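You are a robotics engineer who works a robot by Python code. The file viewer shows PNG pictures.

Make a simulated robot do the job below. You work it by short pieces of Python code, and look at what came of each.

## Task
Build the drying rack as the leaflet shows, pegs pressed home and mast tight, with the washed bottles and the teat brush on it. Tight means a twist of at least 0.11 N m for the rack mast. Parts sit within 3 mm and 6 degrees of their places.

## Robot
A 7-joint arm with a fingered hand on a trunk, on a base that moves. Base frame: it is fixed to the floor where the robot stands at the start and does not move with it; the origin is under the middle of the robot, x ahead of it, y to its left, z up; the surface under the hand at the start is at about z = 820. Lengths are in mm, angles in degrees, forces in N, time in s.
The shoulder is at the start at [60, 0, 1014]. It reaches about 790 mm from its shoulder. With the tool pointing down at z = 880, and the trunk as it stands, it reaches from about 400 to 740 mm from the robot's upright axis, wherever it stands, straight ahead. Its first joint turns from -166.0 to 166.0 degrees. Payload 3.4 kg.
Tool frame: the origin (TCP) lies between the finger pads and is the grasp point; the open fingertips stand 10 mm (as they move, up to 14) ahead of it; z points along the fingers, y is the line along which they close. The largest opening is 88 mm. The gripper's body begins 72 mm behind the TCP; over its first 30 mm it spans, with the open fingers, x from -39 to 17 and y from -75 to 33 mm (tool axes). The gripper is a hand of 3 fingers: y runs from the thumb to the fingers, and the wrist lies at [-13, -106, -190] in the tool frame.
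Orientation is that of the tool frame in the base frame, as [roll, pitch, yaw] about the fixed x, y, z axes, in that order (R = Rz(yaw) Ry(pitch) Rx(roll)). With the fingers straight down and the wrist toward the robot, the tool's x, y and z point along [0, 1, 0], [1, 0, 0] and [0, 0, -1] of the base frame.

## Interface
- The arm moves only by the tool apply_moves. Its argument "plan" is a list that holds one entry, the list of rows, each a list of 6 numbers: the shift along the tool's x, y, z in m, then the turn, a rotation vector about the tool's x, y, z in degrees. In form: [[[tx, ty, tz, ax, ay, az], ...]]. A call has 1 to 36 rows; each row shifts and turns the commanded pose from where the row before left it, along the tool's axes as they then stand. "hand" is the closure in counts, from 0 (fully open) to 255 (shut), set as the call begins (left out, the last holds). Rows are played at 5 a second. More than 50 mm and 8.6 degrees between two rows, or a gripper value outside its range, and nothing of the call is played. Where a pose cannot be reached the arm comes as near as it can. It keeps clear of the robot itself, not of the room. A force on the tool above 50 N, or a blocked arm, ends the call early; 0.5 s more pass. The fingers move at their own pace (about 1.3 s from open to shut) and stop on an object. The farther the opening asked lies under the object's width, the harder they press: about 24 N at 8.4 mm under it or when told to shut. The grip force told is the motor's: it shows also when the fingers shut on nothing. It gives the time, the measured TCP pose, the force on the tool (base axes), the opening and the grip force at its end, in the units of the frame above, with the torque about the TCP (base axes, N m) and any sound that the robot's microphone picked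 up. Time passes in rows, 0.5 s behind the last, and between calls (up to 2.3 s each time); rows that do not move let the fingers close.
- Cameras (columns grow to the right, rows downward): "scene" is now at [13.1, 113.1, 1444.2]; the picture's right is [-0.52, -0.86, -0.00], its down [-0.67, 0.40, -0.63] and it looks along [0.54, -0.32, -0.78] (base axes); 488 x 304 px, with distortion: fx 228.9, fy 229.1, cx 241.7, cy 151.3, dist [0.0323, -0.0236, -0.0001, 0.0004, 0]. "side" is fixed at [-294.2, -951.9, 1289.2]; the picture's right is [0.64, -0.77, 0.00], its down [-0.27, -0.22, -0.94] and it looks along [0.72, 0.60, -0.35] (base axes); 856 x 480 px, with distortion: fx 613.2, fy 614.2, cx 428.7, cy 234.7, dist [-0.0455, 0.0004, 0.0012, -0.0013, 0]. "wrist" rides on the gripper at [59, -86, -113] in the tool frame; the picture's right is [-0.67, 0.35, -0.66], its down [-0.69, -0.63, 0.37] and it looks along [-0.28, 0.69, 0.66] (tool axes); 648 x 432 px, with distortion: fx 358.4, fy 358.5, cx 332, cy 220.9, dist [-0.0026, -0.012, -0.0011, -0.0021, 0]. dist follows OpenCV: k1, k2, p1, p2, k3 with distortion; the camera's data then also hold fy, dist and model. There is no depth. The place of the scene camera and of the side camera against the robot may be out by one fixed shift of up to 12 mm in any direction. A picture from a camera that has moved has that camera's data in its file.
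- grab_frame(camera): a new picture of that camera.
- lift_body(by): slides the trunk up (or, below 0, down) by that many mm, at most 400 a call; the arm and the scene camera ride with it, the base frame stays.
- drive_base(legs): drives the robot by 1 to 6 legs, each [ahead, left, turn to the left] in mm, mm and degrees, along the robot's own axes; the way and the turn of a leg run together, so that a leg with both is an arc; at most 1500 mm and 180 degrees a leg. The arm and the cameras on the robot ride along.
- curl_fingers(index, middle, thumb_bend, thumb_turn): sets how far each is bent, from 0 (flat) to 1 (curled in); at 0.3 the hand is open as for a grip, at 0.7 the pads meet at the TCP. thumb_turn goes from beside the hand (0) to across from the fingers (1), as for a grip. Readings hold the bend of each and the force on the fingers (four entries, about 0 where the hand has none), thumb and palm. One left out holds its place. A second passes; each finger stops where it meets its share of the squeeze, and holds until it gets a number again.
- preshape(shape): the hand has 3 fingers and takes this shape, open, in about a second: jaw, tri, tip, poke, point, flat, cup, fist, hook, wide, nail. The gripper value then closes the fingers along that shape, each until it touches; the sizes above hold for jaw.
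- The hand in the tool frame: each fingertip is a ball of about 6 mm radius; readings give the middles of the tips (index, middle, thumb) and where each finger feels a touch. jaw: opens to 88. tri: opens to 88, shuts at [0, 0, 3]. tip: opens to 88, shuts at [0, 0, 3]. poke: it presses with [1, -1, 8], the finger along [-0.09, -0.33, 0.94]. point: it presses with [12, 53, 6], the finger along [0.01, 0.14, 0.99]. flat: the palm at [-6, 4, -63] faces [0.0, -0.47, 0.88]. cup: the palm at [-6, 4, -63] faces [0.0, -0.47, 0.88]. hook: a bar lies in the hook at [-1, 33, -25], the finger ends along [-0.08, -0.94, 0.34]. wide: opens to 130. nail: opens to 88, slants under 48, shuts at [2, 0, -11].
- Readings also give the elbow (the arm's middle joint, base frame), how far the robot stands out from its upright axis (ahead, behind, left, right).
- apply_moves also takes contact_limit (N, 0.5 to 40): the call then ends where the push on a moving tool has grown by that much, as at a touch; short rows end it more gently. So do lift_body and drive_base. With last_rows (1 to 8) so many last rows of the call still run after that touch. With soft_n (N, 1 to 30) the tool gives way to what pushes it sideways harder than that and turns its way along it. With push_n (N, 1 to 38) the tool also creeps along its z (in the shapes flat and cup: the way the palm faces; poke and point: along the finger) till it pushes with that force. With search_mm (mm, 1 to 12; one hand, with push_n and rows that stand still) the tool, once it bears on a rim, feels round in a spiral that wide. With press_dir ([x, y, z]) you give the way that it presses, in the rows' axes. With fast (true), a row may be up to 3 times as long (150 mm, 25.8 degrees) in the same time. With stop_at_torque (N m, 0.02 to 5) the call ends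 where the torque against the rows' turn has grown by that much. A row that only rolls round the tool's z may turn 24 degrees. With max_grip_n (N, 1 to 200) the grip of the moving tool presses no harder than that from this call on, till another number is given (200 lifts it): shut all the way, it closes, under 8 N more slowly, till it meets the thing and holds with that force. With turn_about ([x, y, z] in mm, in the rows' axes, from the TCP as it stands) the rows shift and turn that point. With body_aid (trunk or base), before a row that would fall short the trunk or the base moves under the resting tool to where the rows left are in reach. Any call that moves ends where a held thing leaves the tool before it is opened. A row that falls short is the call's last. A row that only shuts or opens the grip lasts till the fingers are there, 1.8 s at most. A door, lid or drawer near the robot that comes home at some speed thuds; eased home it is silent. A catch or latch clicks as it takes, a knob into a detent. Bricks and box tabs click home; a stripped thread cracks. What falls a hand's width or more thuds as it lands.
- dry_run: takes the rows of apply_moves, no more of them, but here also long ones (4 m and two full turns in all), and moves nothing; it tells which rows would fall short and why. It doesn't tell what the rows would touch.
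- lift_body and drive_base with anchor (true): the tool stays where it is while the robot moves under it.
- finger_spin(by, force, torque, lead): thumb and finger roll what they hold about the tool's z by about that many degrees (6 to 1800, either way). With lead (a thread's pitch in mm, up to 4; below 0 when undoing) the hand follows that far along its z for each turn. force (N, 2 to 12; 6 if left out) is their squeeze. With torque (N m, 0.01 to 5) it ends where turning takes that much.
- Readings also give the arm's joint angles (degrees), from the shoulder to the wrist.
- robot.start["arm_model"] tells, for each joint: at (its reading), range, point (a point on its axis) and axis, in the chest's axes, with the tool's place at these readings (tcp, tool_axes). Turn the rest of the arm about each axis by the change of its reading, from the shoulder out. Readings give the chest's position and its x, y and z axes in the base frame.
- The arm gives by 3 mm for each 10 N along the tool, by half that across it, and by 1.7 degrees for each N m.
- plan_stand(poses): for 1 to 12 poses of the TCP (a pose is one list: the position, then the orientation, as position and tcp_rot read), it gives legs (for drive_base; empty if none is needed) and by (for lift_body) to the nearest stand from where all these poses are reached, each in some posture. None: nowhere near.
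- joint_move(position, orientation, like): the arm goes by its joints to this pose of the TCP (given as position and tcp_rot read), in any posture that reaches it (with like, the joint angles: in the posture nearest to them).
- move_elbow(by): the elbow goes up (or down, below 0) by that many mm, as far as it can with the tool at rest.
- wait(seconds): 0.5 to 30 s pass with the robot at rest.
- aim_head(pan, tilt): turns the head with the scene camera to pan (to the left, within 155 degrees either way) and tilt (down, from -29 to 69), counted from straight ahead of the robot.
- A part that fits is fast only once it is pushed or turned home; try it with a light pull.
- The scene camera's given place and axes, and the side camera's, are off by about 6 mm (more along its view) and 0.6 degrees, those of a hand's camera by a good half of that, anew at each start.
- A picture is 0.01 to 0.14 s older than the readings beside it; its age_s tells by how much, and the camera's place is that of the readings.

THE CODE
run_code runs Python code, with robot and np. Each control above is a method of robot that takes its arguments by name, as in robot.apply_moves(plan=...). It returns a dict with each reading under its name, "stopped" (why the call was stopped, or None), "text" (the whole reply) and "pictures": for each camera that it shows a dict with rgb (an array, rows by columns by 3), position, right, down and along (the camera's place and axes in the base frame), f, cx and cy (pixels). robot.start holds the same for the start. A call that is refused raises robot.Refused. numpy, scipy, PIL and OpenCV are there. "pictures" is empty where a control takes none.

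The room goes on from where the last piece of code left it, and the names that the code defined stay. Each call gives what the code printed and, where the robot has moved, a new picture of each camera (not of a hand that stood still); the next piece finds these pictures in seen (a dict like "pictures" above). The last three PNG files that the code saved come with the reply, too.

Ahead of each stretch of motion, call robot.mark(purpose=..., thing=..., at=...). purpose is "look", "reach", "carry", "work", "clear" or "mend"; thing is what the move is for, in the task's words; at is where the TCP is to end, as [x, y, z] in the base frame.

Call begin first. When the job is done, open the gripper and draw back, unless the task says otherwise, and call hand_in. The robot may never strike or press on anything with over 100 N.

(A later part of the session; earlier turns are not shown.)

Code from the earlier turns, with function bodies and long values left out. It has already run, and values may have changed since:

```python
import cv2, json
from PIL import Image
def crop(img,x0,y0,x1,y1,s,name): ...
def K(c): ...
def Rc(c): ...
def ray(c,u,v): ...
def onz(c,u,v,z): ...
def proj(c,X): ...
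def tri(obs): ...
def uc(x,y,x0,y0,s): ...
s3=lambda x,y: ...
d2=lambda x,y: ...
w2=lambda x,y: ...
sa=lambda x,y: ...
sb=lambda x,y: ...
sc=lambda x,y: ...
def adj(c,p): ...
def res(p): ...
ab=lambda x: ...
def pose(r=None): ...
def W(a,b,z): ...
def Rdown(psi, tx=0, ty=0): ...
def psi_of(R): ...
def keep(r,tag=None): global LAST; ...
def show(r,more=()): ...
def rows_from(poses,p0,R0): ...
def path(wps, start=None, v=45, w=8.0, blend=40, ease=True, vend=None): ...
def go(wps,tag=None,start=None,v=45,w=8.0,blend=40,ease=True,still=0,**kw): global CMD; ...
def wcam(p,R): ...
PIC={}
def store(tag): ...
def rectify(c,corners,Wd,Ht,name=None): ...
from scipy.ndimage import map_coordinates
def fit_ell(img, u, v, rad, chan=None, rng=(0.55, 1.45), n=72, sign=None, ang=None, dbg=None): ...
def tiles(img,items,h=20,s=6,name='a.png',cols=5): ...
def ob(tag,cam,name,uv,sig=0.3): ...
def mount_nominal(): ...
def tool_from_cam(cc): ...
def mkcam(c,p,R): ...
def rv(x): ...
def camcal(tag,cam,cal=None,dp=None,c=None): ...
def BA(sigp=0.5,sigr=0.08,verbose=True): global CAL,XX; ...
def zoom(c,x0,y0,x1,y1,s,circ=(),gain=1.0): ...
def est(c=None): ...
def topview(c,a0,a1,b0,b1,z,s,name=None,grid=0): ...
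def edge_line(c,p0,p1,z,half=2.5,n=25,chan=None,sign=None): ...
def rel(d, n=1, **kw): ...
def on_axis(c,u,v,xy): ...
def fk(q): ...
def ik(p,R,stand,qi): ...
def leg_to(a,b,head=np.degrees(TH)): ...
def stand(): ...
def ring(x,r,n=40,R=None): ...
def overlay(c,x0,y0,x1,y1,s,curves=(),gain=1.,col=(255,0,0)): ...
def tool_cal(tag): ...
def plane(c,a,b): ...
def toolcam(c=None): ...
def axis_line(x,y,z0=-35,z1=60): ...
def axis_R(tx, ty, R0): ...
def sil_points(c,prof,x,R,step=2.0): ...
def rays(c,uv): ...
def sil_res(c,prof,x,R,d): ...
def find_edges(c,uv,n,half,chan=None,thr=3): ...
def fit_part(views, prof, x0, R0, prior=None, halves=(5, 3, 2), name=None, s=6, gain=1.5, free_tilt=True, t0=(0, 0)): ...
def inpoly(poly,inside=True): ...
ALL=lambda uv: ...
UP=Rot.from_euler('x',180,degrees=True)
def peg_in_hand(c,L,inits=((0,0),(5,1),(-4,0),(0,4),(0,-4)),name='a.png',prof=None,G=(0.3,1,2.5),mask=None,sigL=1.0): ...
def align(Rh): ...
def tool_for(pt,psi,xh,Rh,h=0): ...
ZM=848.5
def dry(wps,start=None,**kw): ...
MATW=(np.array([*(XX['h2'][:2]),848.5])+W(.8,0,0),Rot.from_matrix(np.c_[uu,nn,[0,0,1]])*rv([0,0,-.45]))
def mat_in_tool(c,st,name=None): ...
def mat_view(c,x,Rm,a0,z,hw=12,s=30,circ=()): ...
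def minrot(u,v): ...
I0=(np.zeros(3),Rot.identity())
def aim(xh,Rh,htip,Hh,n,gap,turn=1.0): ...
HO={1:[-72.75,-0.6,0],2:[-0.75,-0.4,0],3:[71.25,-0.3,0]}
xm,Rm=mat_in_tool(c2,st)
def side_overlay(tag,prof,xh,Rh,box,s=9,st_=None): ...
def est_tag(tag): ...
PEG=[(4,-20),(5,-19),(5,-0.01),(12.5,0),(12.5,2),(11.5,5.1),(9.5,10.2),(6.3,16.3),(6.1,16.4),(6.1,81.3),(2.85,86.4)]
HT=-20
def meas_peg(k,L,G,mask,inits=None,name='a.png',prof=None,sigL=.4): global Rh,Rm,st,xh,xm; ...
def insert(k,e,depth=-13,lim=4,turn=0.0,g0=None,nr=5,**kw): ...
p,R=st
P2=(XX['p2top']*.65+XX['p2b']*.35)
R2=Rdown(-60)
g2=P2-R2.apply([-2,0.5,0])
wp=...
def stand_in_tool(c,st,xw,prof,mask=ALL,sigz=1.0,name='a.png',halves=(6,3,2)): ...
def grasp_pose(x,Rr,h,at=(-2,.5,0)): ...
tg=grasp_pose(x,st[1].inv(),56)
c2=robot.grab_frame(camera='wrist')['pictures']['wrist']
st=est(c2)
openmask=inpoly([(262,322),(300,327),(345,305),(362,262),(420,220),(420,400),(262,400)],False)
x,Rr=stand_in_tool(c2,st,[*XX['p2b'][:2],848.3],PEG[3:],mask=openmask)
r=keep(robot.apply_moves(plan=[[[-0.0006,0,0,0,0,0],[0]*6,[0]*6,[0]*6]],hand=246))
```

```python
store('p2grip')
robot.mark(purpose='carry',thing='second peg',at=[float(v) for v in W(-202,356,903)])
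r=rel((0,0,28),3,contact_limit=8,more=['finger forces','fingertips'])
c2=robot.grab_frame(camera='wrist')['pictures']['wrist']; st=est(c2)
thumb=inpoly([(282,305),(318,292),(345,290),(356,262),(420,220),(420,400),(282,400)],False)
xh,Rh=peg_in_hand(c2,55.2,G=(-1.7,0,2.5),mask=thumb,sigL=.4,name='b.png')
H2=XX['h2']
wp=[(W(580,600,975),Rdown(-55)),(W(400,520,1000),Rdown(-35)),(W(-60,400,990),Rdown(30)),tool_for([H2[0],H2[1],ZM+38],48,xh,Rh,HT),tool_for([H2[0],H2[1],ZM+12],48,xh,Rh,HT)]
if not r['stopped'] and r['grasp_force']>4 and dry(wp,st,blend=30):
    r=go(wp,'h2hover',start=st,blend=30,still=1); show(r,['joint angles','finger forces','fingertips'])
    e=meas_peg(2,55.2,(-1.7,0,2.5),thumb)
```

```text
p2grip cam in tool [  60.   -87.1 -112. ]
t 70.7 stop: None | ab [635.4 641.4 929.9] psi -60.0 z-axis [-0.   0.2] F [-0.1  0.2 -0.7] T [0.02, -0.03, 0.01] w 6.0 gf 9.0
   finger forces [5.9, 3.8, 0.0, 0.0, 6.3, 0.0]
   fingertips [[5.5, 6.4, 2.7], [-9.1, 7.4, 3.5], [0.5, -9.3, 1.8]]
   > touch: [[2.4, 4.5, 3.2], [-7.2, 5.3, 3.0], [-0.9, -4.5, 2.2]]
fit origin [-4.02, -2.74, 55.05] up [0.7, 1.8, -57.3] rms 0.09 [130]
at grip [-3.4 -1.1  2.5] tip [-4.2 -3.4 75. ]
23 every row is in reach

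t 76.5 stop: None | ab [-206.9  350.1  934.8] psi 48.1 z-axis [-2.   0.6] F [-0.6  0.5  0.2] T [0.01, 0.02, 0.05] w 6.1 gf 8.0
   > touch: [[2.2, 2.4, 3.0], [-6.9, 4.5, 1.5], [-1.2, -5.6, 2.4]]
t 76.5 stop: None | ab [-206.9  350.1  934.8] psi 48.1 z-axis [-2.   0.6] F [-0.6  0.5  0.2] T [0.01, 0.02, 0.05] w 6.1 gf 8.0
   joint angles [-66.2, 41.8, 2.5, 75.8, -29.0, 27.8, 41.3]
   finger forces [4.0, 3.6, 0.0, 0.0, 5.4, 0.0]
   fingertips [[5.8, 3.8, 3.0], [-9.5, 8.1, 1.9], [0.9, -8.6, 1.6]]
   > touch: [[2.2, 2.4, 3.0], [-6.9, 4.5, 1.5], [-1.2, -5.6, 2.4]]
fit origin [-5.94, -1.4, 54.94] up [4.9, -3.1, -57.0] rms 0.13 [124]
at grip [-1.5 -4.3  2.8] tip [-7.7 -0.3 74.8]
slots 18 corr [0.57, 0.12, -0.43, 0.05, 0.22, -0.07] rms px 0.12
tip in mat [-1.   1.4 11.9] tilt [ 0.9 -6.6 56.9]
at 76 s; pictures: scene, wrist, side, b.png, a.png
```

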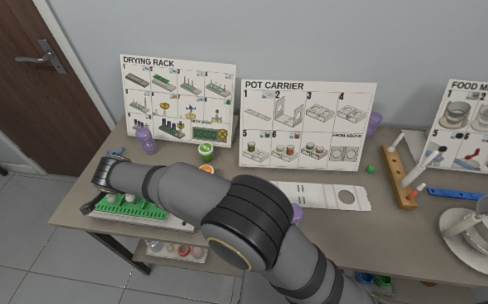

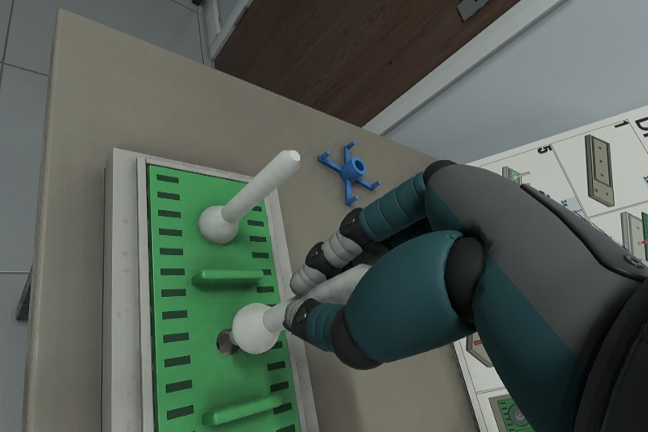

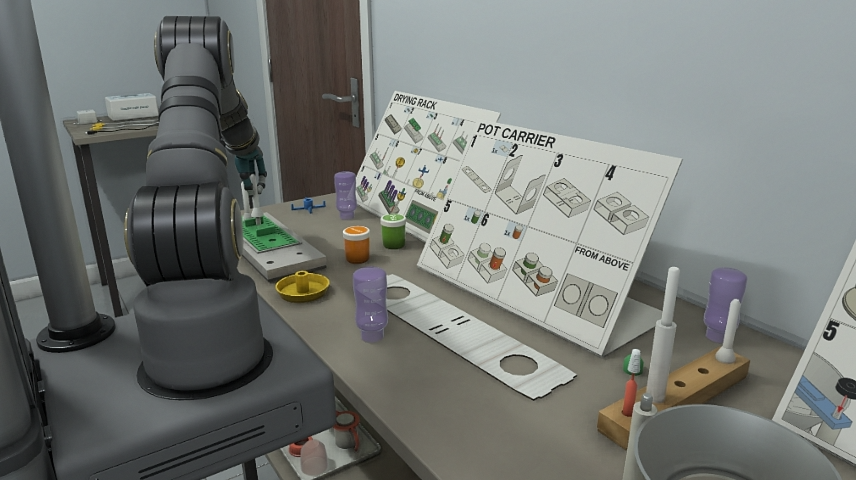

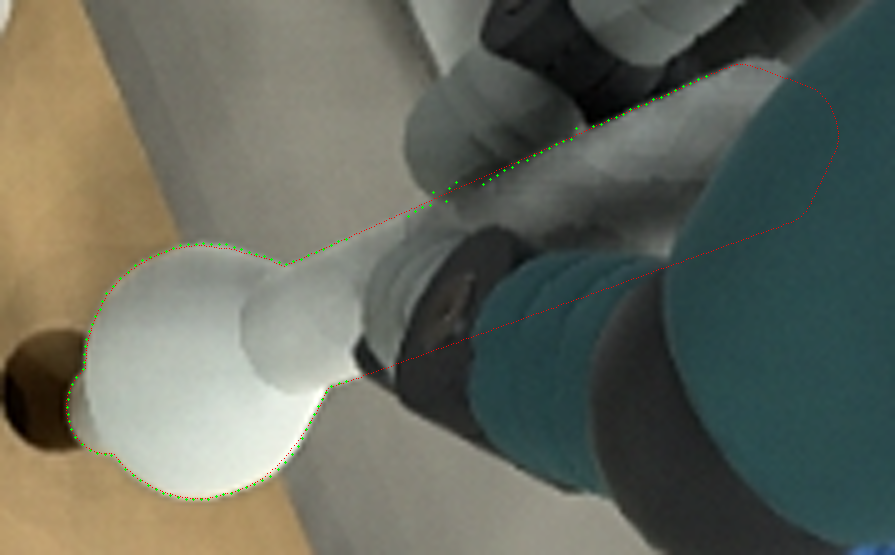

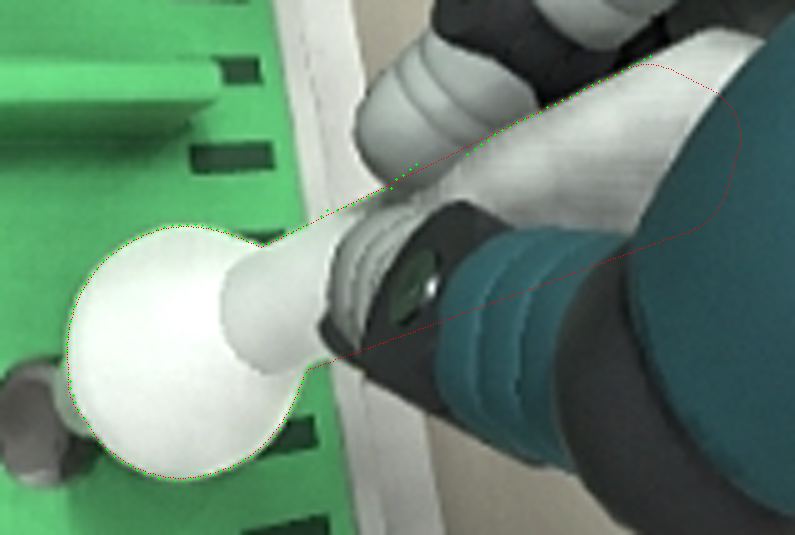

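```python
store('h2hover')
thumb=inpoly([(281,312),(296,296),(318,295),(343,300),(349,283),(368,261),(420,222),(420,400),(281,400)],False)
def meas_peg(k,L,G,mask,inits=None,name='a.png',prof=None,sigL=.4,c2=None):
    global xh,Rh,xm,Rm,st
    c2=c2 or robot.grab_frame(camera='wrist')['pictures']['wrist']; st=est(c2)
    t=np.degrees((UP.inv()*Rh).as_rotvec())[:2]
    xh,Rh=peg_in_hand(c2,L,inits=inits or [t+d for d in([0,0],[3,-2],[-3,2],[6,-4],[2,3],[-2,-3],[5,1],[9,-6])],G=G,mask=mask,sigL=sigL,name=name,prof=prof)
    xm,Rm=mat_in_tool(c2,st); e=Rm.inv().apply(xh+Rh.apply([0,0,HT])-xm)-HO[k]
    print('tip in mat',e,'tilt',Rm.inv().apply(Rh.as_matrix()[:,2])*57.3); return e
Rh=axis_R(2,1,UP)
e=meas_peg(2,55.2,(-3,-0.5,2.5),thumb)
Image.fromarray(mat_view(seen['wrist'],xm,Rm,0,-4.2,circ=[(HO[2][0],HO[2][1],5.4)])).save('b.png')
p,R=st; xw=MATW[0]+MATW[1].apply(HO[1]); x1,R1=fit_part([(toolcam(),ALL,1)],PEG[3:],xm+Rm.apply(HO[1]),Rm,name='c.png'); print('peg1 in mat',Rm.inv().apply(x1-xm),Rm.inv().apply(R1.as_matrix()[:,2])*57.3)
```

```text
h2hover cam in tool [  59.5  -87.2 -114.1]
fit origin [-5.57, -1.94, 54.43] up [2.0, 1.8, -57.2] rms 0.09 [136]
at grip [-3.7 -0.3  2.6] tip [-6.3 -2.6 74.4]
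slots 18 corr [0.57, 0.12, -0.44, 0.06, 0.21, -0.07] rms px 0.12
tip in mat [-0.3 -1.1 12.3] tilt [-0.8 -1.2 57.3]
fit origin [40.17, 51.61, 87.68] up [1.5, 1.5, -57.3] rms 0.08 [159]
peg1 in mat [-72.7  -0.1   1.3] [-0.3 -1.  57.3]
at 76 s; pictures: a.png, b.png, c.png
```

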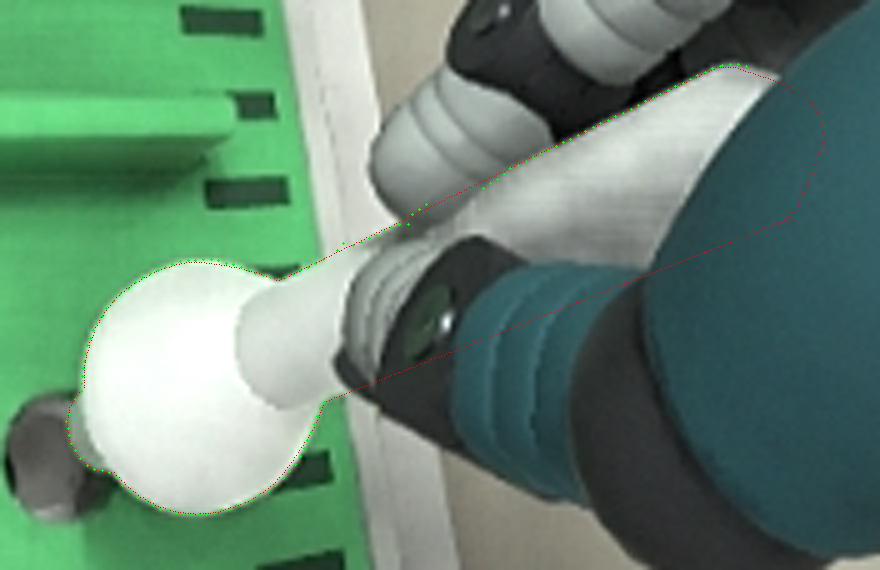

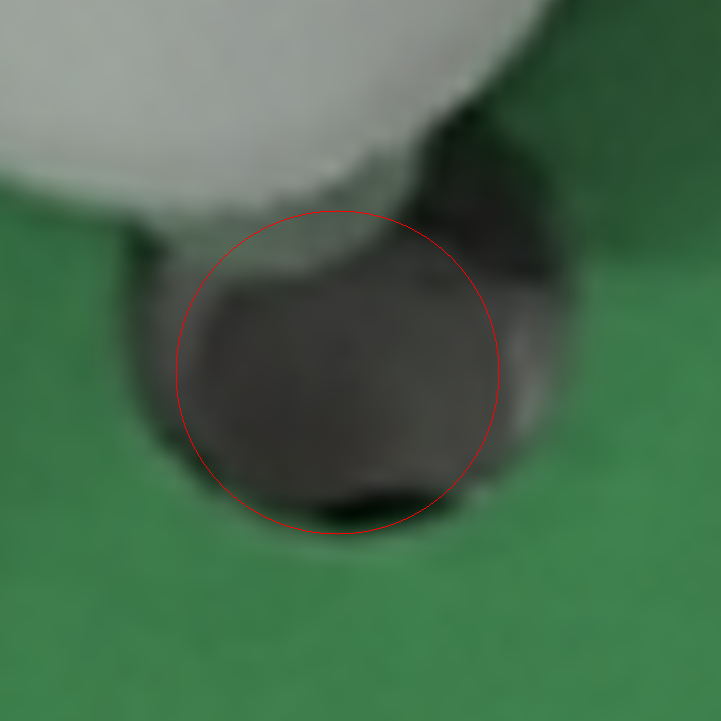

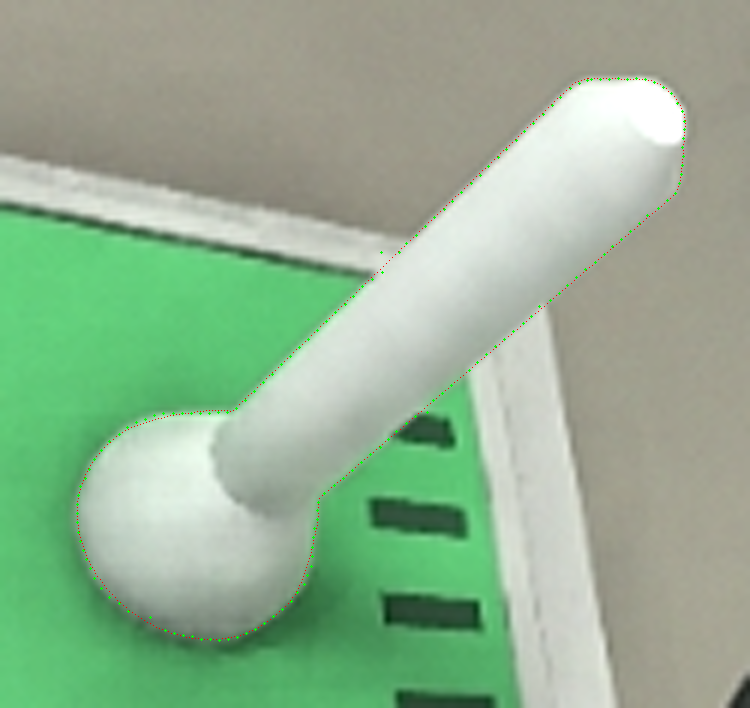

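```python
HO[2]=[-0.5,-0.3,0]
xh,Rh=peg_in_hand(seen['wrist'],55.2,inits=[np.degrees((UP.inv()*Rh).as_rotvec())[:2]],G=(-3,-.5,2.5),mask=thumb,sigL=.15)
r=insert(2,e,turn=.7,lim=4,g0=5,depth=-13,nr=5)
e=meas_peg(2,55.2,(-3,-0.5,2.5),thumb)
def press(k,e,L):
    robot.mark(purpose='work',thing=['','first','second','third'][k]+' peg',at=[float(v) for v in pose()[0]-[0,0,e[2]+20]])
    r=insert(k,e,depth=-20-13,lim=24,turn=.5,nr=9,hand=255,max_grip_n=20); return r
if e[2]<-6 and np.hypot(*e[:2])<1.8:
    r=press(2,e,55); e=meas_peg(2,52,(-2,2,2.5),thumb,sigL=8)
```

```text
fit origin [-5.8, -1.65, 55.18] up [2.2, 1.5, -57.2] rms 0.10 [131]
at grip [-3.8 -0.3  2.6] tip [-6.6 -2.2 75.2]
t 78.5 stop: stopped in row 6: the force on the tool changed by as much as was asked; the commanded pose now lies on the row's line, as far along as the tool got | ab [-204.6  353.8  918.1] psi 48.0 z-axis [-2.2 -0.5] F [-0.5 -0.   1.4] T [0.0, -0.04, 0.0] w 5.4 gf 9.1
   finger forces [8.5, 7.3, 0.0, 0.1, 6.9, 0.1]
   fingertips [[3.9, 4.3, 3.1], [-9.5, 8.1, 1.9], [0.2, -9.4, 2.3]]
   > touch: [[0.5, 2.4, 3.0], [-7.5, 5.0, 3.3], [-0.6, -4.6, 1.1]]
fit origin [-7.12, -1.69, 54.77] up [4.7, -2.2, -57.1] rms 0.13 [120]
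at grip [-2.8 -3.7  2.7] tip [-8.8 -0.9 74.7]
slots 19 corr [0.91, 0.34, -0.63, -0.0, 0.32, -0.14] rms px 0.21
tip in mat [ 1.1  4.5 -4.9] tilt [ 0.6 -4.9 57.1]
at 78 s; pictures: scene, wrist, side, a.png
```

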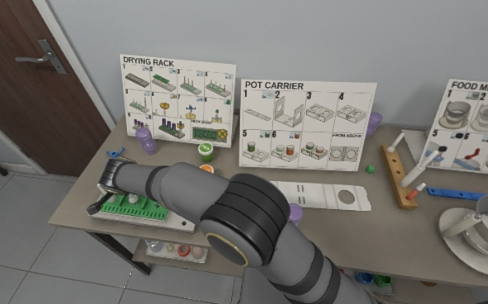

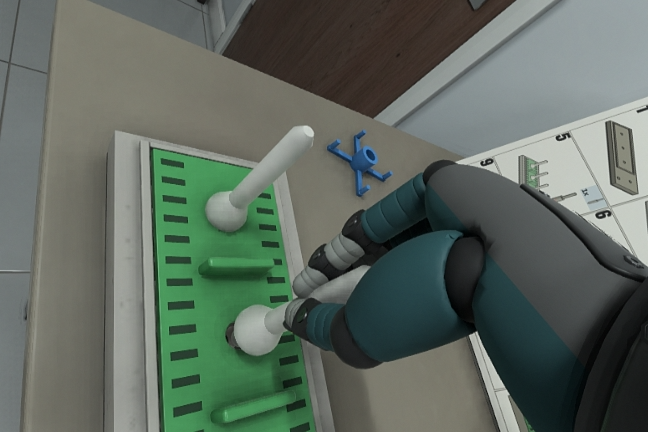

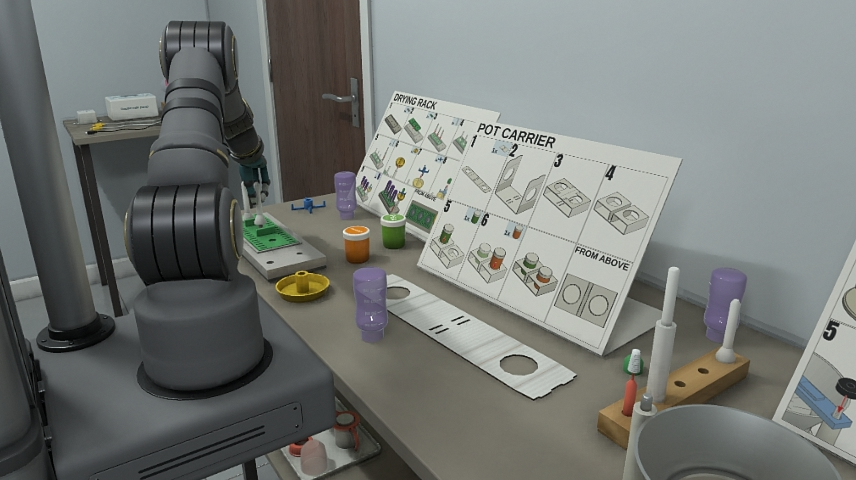

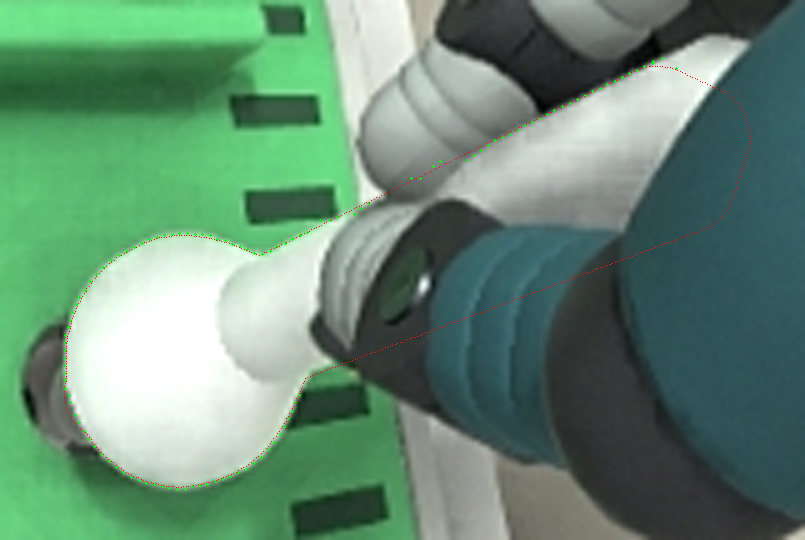

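```python
import io,contextlib
def part_in_hand(c,L,G,prof,mask,t0,sigL=.4,sigG=1.0,name='a.png',span=((0,0),(3,-2),(-3,2),(2,3),(-2,-3),(1.5,-1)),halves=(5,3,2)):
    tc=toolcam(c); G=np.array(G,float); best=None; I=cv2.GaussianBlur(tc['rgb'].astype(float),(0,0),.6)
    pr=lambda x,R:np.r_[(x[2]-L)/sigL,((x+R.apply([0,0,(x[2]-G[2])/-R.as_matrix()[2,2]]))[:2]-G[:2])/sigG]
    for d in span:
        t=np.array(t0)+d; R=axis_R(*t,UP); x0=G-R.apply([0,0,L-G[2]])
        with contextlib.redirect_stdout(io.StringIO()): x,R=fit_part([(tc,mask,1)],prof,x0,UP,t0=t,halves=halves,prior=pr)
        uv,n=sil_points(tc,prof,x,R,1.); k=mask(uv)
        gs=np.sqrt(sum((map_coordinates(I[...,j],(uv[k]+n[k]*.7).T[::-1],order=1)-map_coordinates(I[...,j],(uv[k]-n[k]*.7).T[::-1],order=1))**2 for j in range(3)))
        sc_=np.minimum(gs,25).sum()/25-(gs<6).sum()*.7-(pr(x,R)**2).sum()
        if best is None or sc_>best[0]: best=(sc_,x,R)
    _,x,R=best; t=np.degrees((UP.inv()*R).as_rotvec())[:2]
    x,R=fit_part([(tc,mask,1)],prof,x,UP,t0=t,halves=(2,1.5),prior=pr,name=name)
    print('at grip',x+R.apply([0,0,x[2]-G[2]]),'tip',x+R.apply([0,0,prof[0][1]])); return x,R
def meas_peg(k,L,G,mask=thumb,t0=None,sigL=.2,sigG=1.0,c2=None):
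    global xh,Rh,xm,Rm,st
    c2=c2 or robot.grab_frame(camera='wrist')['pictures']['wrist']; st=est(c2)
    t=np.degrees((UP.inv()*Rh).as_rotvec())[:2] if t0 is None else t0
    xh,Rh=part_in_hand(c2,L,G,PEG,mask,t,sigL,sigG)
    xm,Rm=mat_in_tool(c2,st); e=Rm.inv().apply(xh+Rh.apply([0,0,HT])-xm)-HO[k]
    print('tip in mat',e,'tilt',Rm.inv().apply(Rh.as_matrix()[:,2])*57.3); return e
e=meas_peg(2,54.8,(-3.8,-0.3,2.5),t0=(2,2.5))
Image.fromarray(mat_view(seen['wrist'],xm,Rm,0,-4.2,circ=[(HO[2][0],HO[2][1],5.4)])).save('b.png')
```

```text
fit origin [-6.88, -2.04, 54.76] up [2.3, 1.8, -57.2] rms 0.08 [127]
at grip [-4.7 -0.4  2.6] tip [-7.7 -2.7 74.7]
slots 19 corr [0.9, 0.34, -0.62, -0.01, 0.33, -0.14] rms px 0.21
tip in mat [ 1.7  2.5 -4.9] tilt [-0.8 -0.4 57.3]
at 78 s; pictures: a.png, b.png
```

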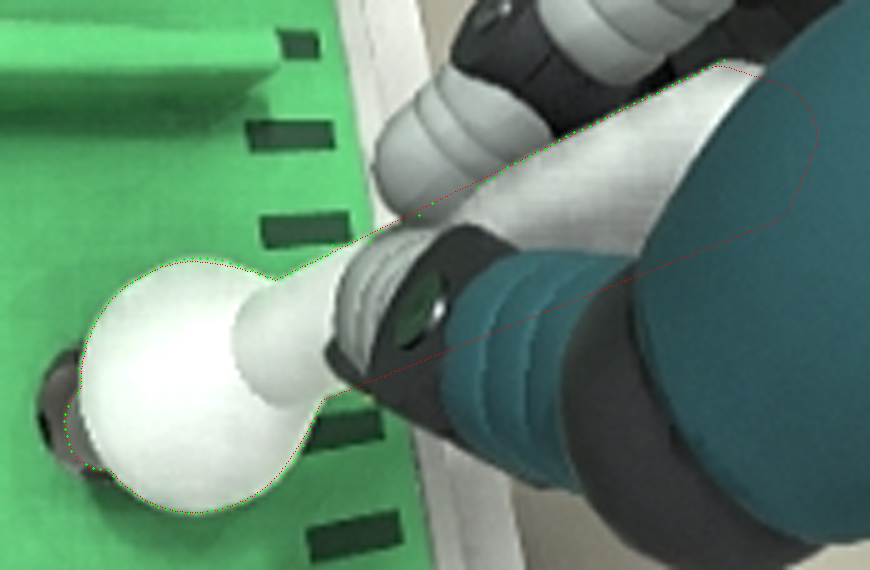

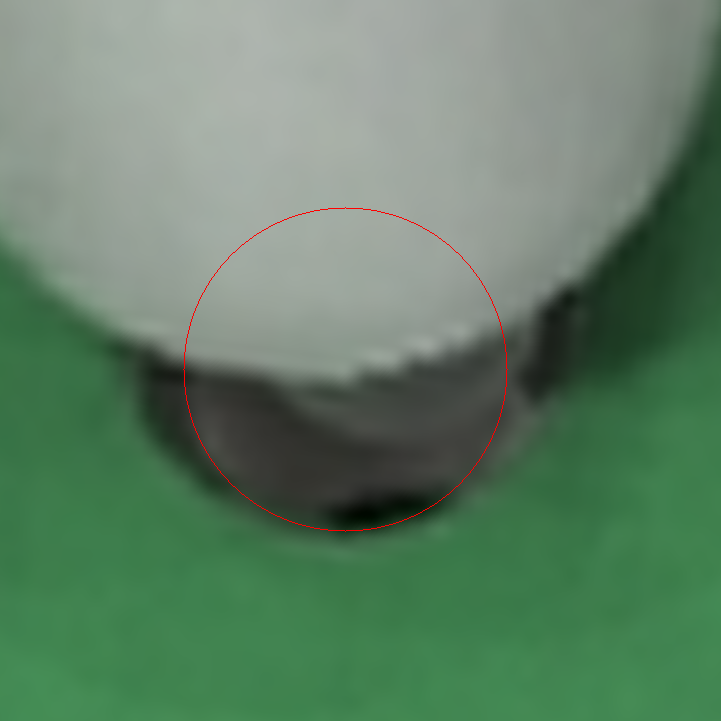

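```python
robot.mark(purpose='carry',thing='second peg',at=[float(v) for v in W(-206,351,903)])
n=Rm.as_matrix()[:,2]; Hh=xm+Rm.apply(HO[2]); t1=aim(xh,Rh,HT,Hh,n,e[2]+1.8,0)
poses=[(n*1.8,t1[1]),t1]+[(t1[0]-n*2.5*i,t1[1]) for i in range(1,5)]
r=keep(robot.apply_moves(plan=[rows_from(poses,*I0)],contact_limit=4.5)); show(r,['finger forces','fingertips'])
e=meas_peg(2,54.6,(-3.8,-0.3,2.5))
if e[2]<-6.5 and np.hypot(*e[:2])<1.8:
    r=press(2,e,55); e=meas_peg(2,52,(-2,2,2.5),sigL=8,sigG=4)
```

```text
t 80.3 stop: None | ab [-206.1  352.1  910.8] psi 48.0 z-axis [-2.3 -0.3] F [-0.9  0.7  2.1] T [0.01, -0.02, -0.02] w 5.4 gf 6.2
   finger forces [6.2, 5.8, 0.0, 0.0, 5.8, 0.0]
   fingertips [[4.6, 3.7, 3.1], [-9.5, 8.1, 1.9], [1.1, -8.9, 1.8]]
   > touch: [[2.3, 2.7, 2.9], [-7.1, 4.8, 1.5], [0.0, -5.0, 1.8]]
fit origin [-7.54, -1.92, 54.57] up [4.0, 0.1, -57.2] rms 0.12 [120]
at grip [-3.9 -1.8  2.6] tip [-8.9 -2.  74.5]
slots 16 corr [0.69, -0.31, 0.14, 0.04, 0.2, -0.14] rms px 0.13
tip in mat [ -0.3   1.5 -12.6] tilt [-0.5 -2.8 57.2]
t 82.6 stop: None | ab [-206.6  352.2  903.4] psi 48.1 z-axis [-3.3 -1.2] F [ 2.4  0.6 21.6] T [-0.09, -0.18, 0.02] w 5.3 gf 19.8
   finger forces [4.3, 15.4, 0.1, 0.0, 25.1, 0.0]
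   fingertips [[4.6, -3.4, 0.4], [-9.4, 12.8, 4.0], [-0.4, -3.0, -0.6]]
   > touch: [[1.7, 6.6, -13.6], [-7.7, 9.9, 2.9], [0.0, -0.5, -0.5]]
fit origin [-7.26, -1.28, 46.5] up [8.3, -1.4, -56.7] rms 0.14 [94]
at grip [-0.9 -2.4  3. ] tip [-10.2  -0.8  66.3]
slots 17 corr [0.7, -0.37, -1.03, -0.01, 0.26, -0.16] rms px 0.15
tip in mat [ -0.5   3.3 -13. ] tilt [-1.4 -6.2 57. ]
at 83 s; pictures: scene, wrist, side, a.png
```

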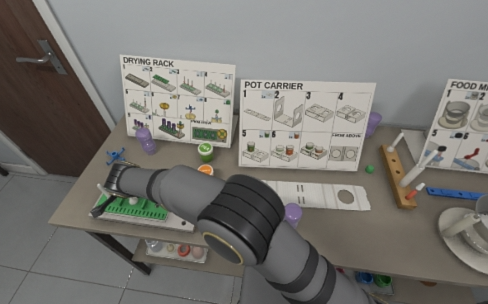

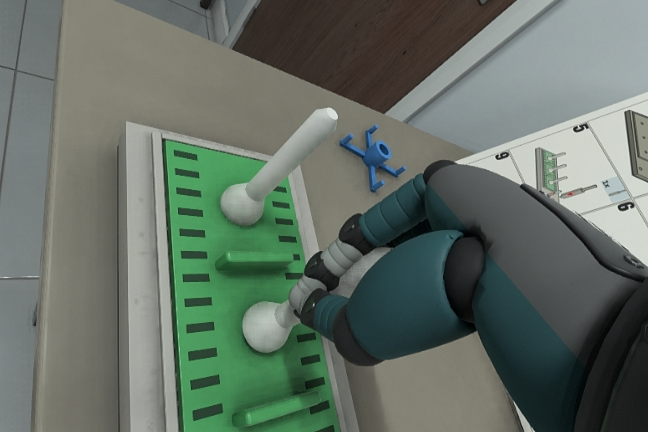

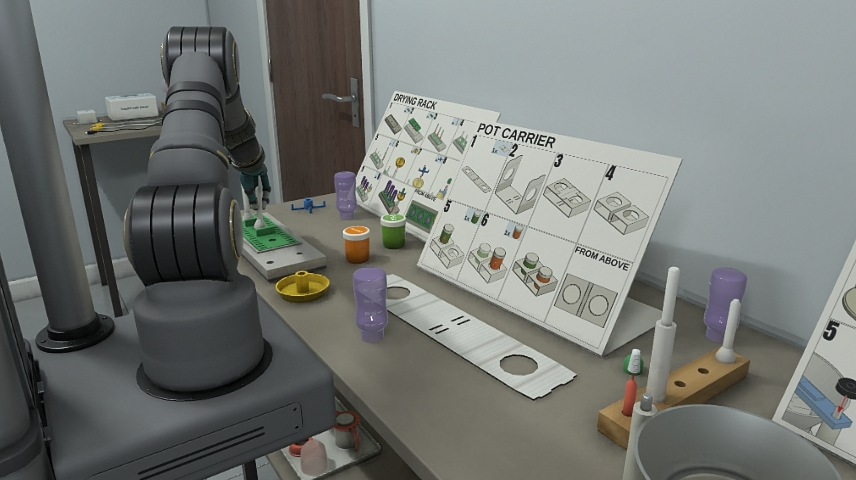

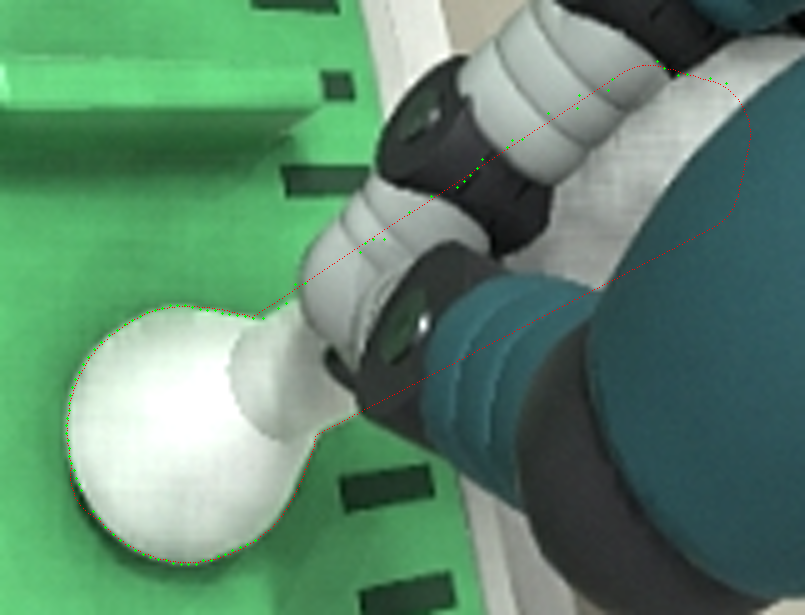

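```python
r=rel((-0.8,0,-9),4,contact_limit=14,max_grip_n=200,more=['finger forces','fingertips'])
def bell_height(k,c2=None,name='a.png',mask=None):
    global xm,Rm,st
    c2=c2 or robot.grab_frame(camera='wrist')['pictures']['wrist']; st=est(c2); xm,Rm=mat_in_tool(c2,st); best=None; tc=toolcam(c2)
    mask=mask or (lambda uv:uv[:,0]<280)
    for h in(0,3,6,9):
        with contextlib.redirect_stdout(io.StringIO()):
            x,R=fit_part([(tc,mask,1)],PEG[3:9],xm+Rm.apply(np.array(HO[k])+[0,0,h]),Rm,free_tilt=False,halves=(4,2),prior=lambda x,R:(Rm.inv().apply(x-xm)-HO[k])[:2]/.3)
        q=Rm.inv().apply(x-xm)-HO[k]; print(q,end=' ')
    print()
bell_height(2)
```

```text
t 83.7 stop: None | ab [-206.7  352.5  892.5] psi 48.2 z-axis [-3.1 -1.2] F [ 3.9 -2.8 20.7] T [-0.13, -0.18, 0.02] w 3.8 gf 23.5
   finger forces [2.9, 14.0, 0.0, 0.0, 29.0, 0.0]
   fingertips [[4.5, -4.3, -0.5], [-11.9, 10.9, 2.5], [-1.2, -1.7, 0.5]]
   > touch: [[0.7, 14.5, -33.4], [-10.0, 9.6, 2.6], [-1.3, -0.4, 0.7]]
slots 16 corr [-0.18, 0.66, -0.06, 0.06, 0.05, -0.06] rms px 0.19
[0.  0.  1.8] [-0.  -0.1  6.5] [-0.9  0.   8.1] [-0.9  0.   8.1]
at 84 s; pictures: scene, wrist, side
```

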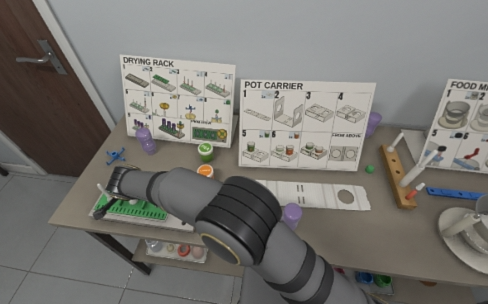

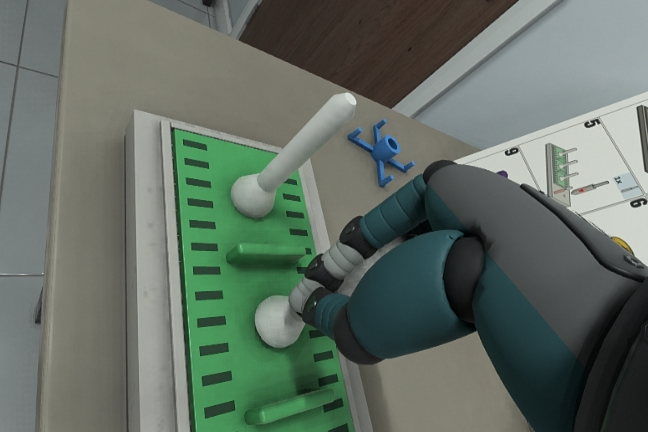

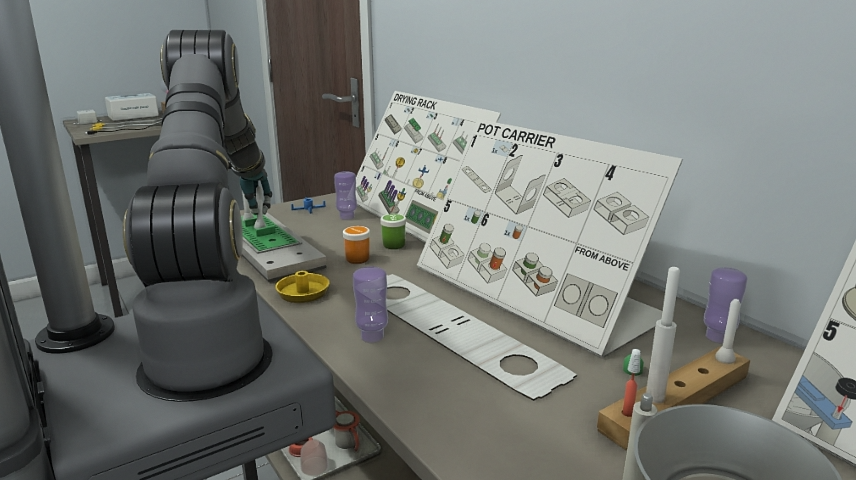

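```python
def moment(r,hole):
    F=np.array(r['contact_force'],float); M=np.array(r['torque'],float)+np.cross((np.array(r['position'])-hole)/1000,F); m=ab(M); print('moment at hole (a,b,z)',np.round(m,2).tolist()); return m
r=rel((2.7,-3.0,-6),4,contact_limit=14,more=['finger forces','fingertips'])
moment(r,XX['h2']-[0,0,4]); bell_height(2)
```

```text
t 85.0 stop: None | ab [-204.2  350.8  884.9] psi 48.2 z-axis [-3.1 -1.2] F [ 3.1 -0.9 20.1] T [-0.18, -0.23, -0.01] w 3.1 gf 24.0
   finger forces [3.8, 15.0, 0.1, 0.0, 28.0, 0.0]
   fingertips [[4.5, -4.3, -0.5], [-11.9, 10.9, 2.5], [-1.2, -2.0, -0.7]]
   > touch: [[1.9, 14.0, -31.5], [-10.1, 9.1, 4.0], [0.3, 0.2, 0.0]]
moment at hole (a,b,z) [0.21, 0.07, 0.01]
slots 16 corr [0.17, 0.45, 0.39, -0.01, 0.23, -0.17] rms px 0.12
[-0.3 -0.   2.1] [ 0.  -0.   5.9] [-0.5 -0.   7.7] [-0.5 -0.   7.7]
at 85 s; pictures: scene, wrist, side
```

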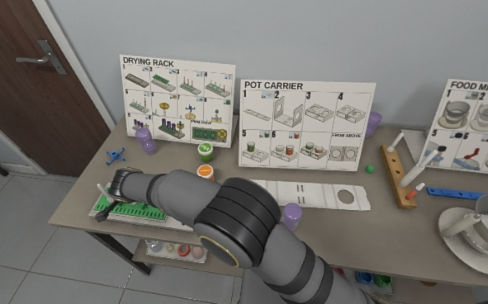

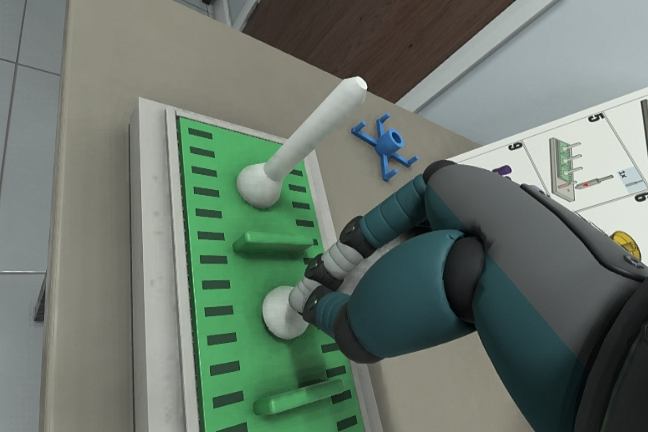

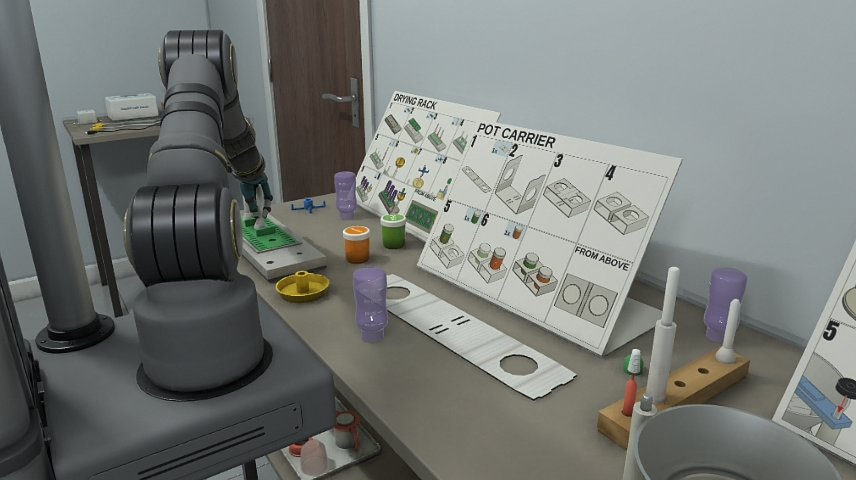

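```python
r=rel((0.6,-2.2,-14),6,contact_limit=16,more=['finger forces','fingertips'])
moment(r,XX['h2']-[0,0,4]); bell_height(2)
```

```text
t 86.6 stop: None | ab [-201.9  350.1  878.8] psi 48.1 z-axis [-3.4 -0.6] F [ 6.5  1.9 30.2] T [-0.19, -0.46, 0.0] w 3.4 gf 24.2
   finger forces [3.7, 24.2, 0.0, 0.1, 30.6, 0.1]
   fingertips [[4.5, -4.3, -0.5], [-12.8, 10.7, 3.2], [0.1, -1.9, -1.1]]
   > touch: [[2.0, 13.4, -31.5], [-10.1, 8.8, 7.0], [0.2, -0.1, 0.1]]
   > heard: snap
moment at hole (a,b,z) [0.25, 0.19, 0.04]
slots 16 corr [0.26, 0.29, -0.12, -0.12, 0.15, -0.22] rms px 0.13
[-0.1 -0.   3.4] [-0.  -0.   3.4] [-0.  -0.   3.4] [-0.1 -0.   5.9]
at 87 s; pictures: scene, wrist, side
```

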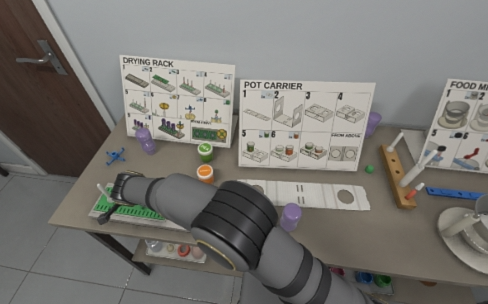

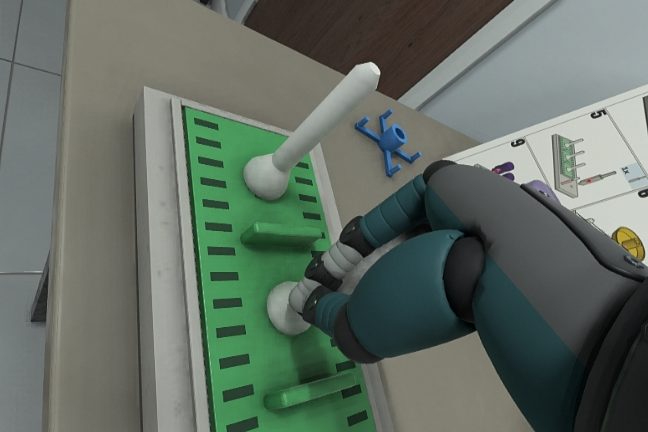

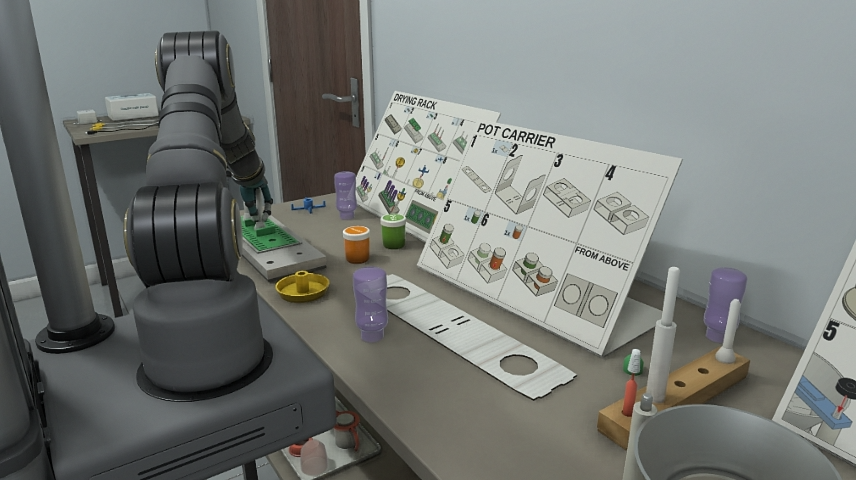

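```python
store('p2snap')
bell_height(1,mask=lambda uv:(uv[:,0]<268)|(uv[:,1]>172)); bell_height(2,mask=lambda uv:(uv[:,0]<288))
tc=toolcam(); cur=[]
for k in(1,2):
    x=xm+Rm.apply(HO[k]); cur+=[ring(x+Rm.apply([0,0,1]),12.5,R=Rm)]
Image.fromarray(overlay(tc,220,130,350,350,5,cur,1.2)).save('a.png')
crop(seen['side']['rgb'],235,185,295,245,16,'b.png')
```

```text
p2snap cam in tool [  59.2  -86.8 -111.8]
slots 16 corr [0.26, 0.29, -0.12, -0.13, 0.16, -0.21] rms px 0.13
[0.4 0.  1.8] [0.4 0.  1.8] [0.1 0.3 2.5] [0.3 0.1 7.5] 
slots 16 corr [0.26, 0.29, -0.11, -0.12, 0.17, -0.22] rms px 0.13
[-0.1 -0.   3.4] [-0.1 -0.   3.4] [-0.1 -0.   3.4] [0.  0.  6.2]
at 87 s; pictures: a.png, b.png
```

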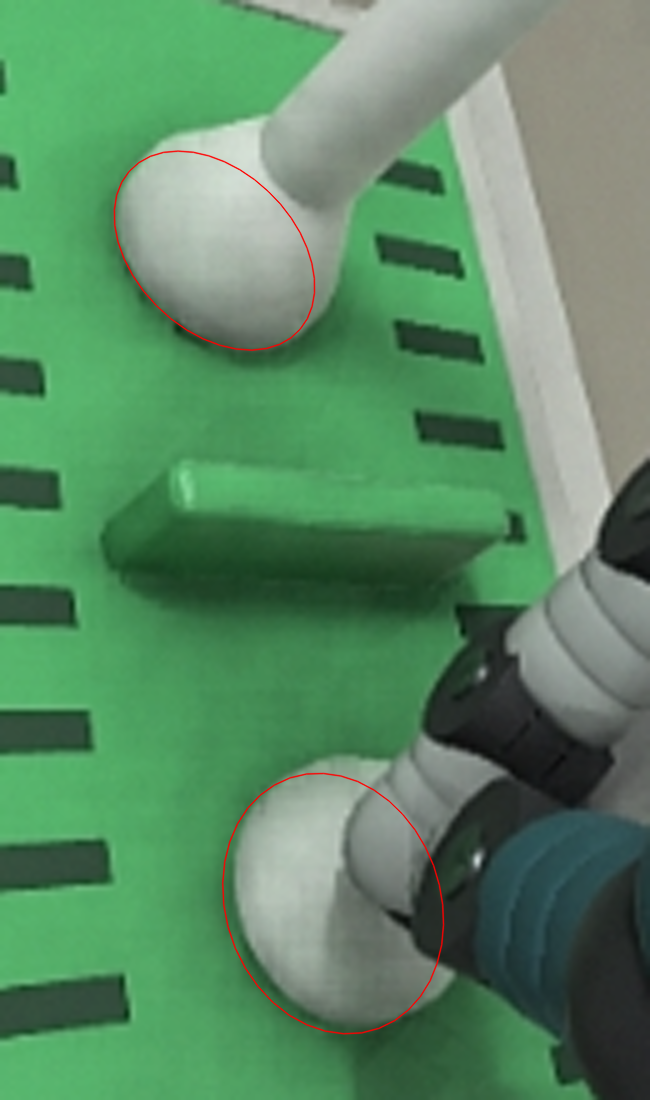

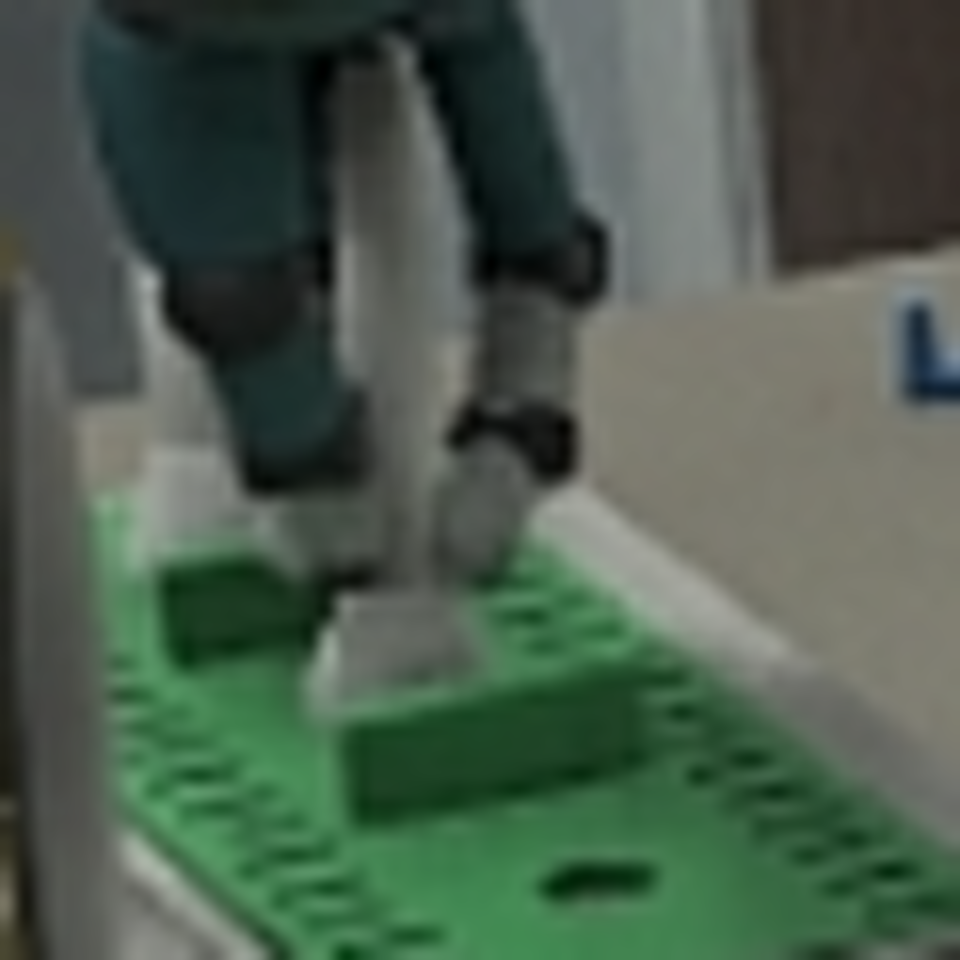

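```python
r=rel((2.2,-1.5,-4),4,contact_limit=10,more=['finger forces','fingertips'])
moment(r,XX['h2']-[0,0,4]); bell_height(2,mask=lambda uv:(uv[:,0]<288)); bell_height(1,mask=lambda uv:(uv[:,0]<268)|(uv[:,1]>172))
```

```text
t 87.6 stop: None | ab [-200.4  349.6  875.8] psi 47.9 z-axis [-3.5 -0.2] F [ 7.   4.2 34.5] T [-0.22, -0.57, -0.07] w 4.0 gf 23.9
   finger forces [2.0, 29.2, 0.0, 0.0, 29.8, 1.5]
   fingertips [[4.5, -4.3, -0.5], [-12.3, 9.4, 2.1], [0.1, -1.9, -1.1]]
   > touch: [[2.0, 12.6, -29.8], [-10.0, 9.0, 7.8], [-0.1, -0.2, 0.3]]
moment at hole (a,b,z) [0.25, 0.14, -0.02]
slots 16 corr [-0.07, 1.21, -0.42, -0.1, 0.23, -0.14] rms px 0.12
[-0.   0.   2.4] [-0.   0.   2.4] [0.  0.  2.4] [0.  0.  6.3] 
slots 16 corr [-0.06, 1.21, -0.42, -0.1, 0.23, -0.15] rms px 0.12
[0.4 0.  1.8] [0.4 0.  1.8] [0.1 0.3 2.9] [0.  0.  8.5]
at 88 s; pictures: scene, wrist, side
```

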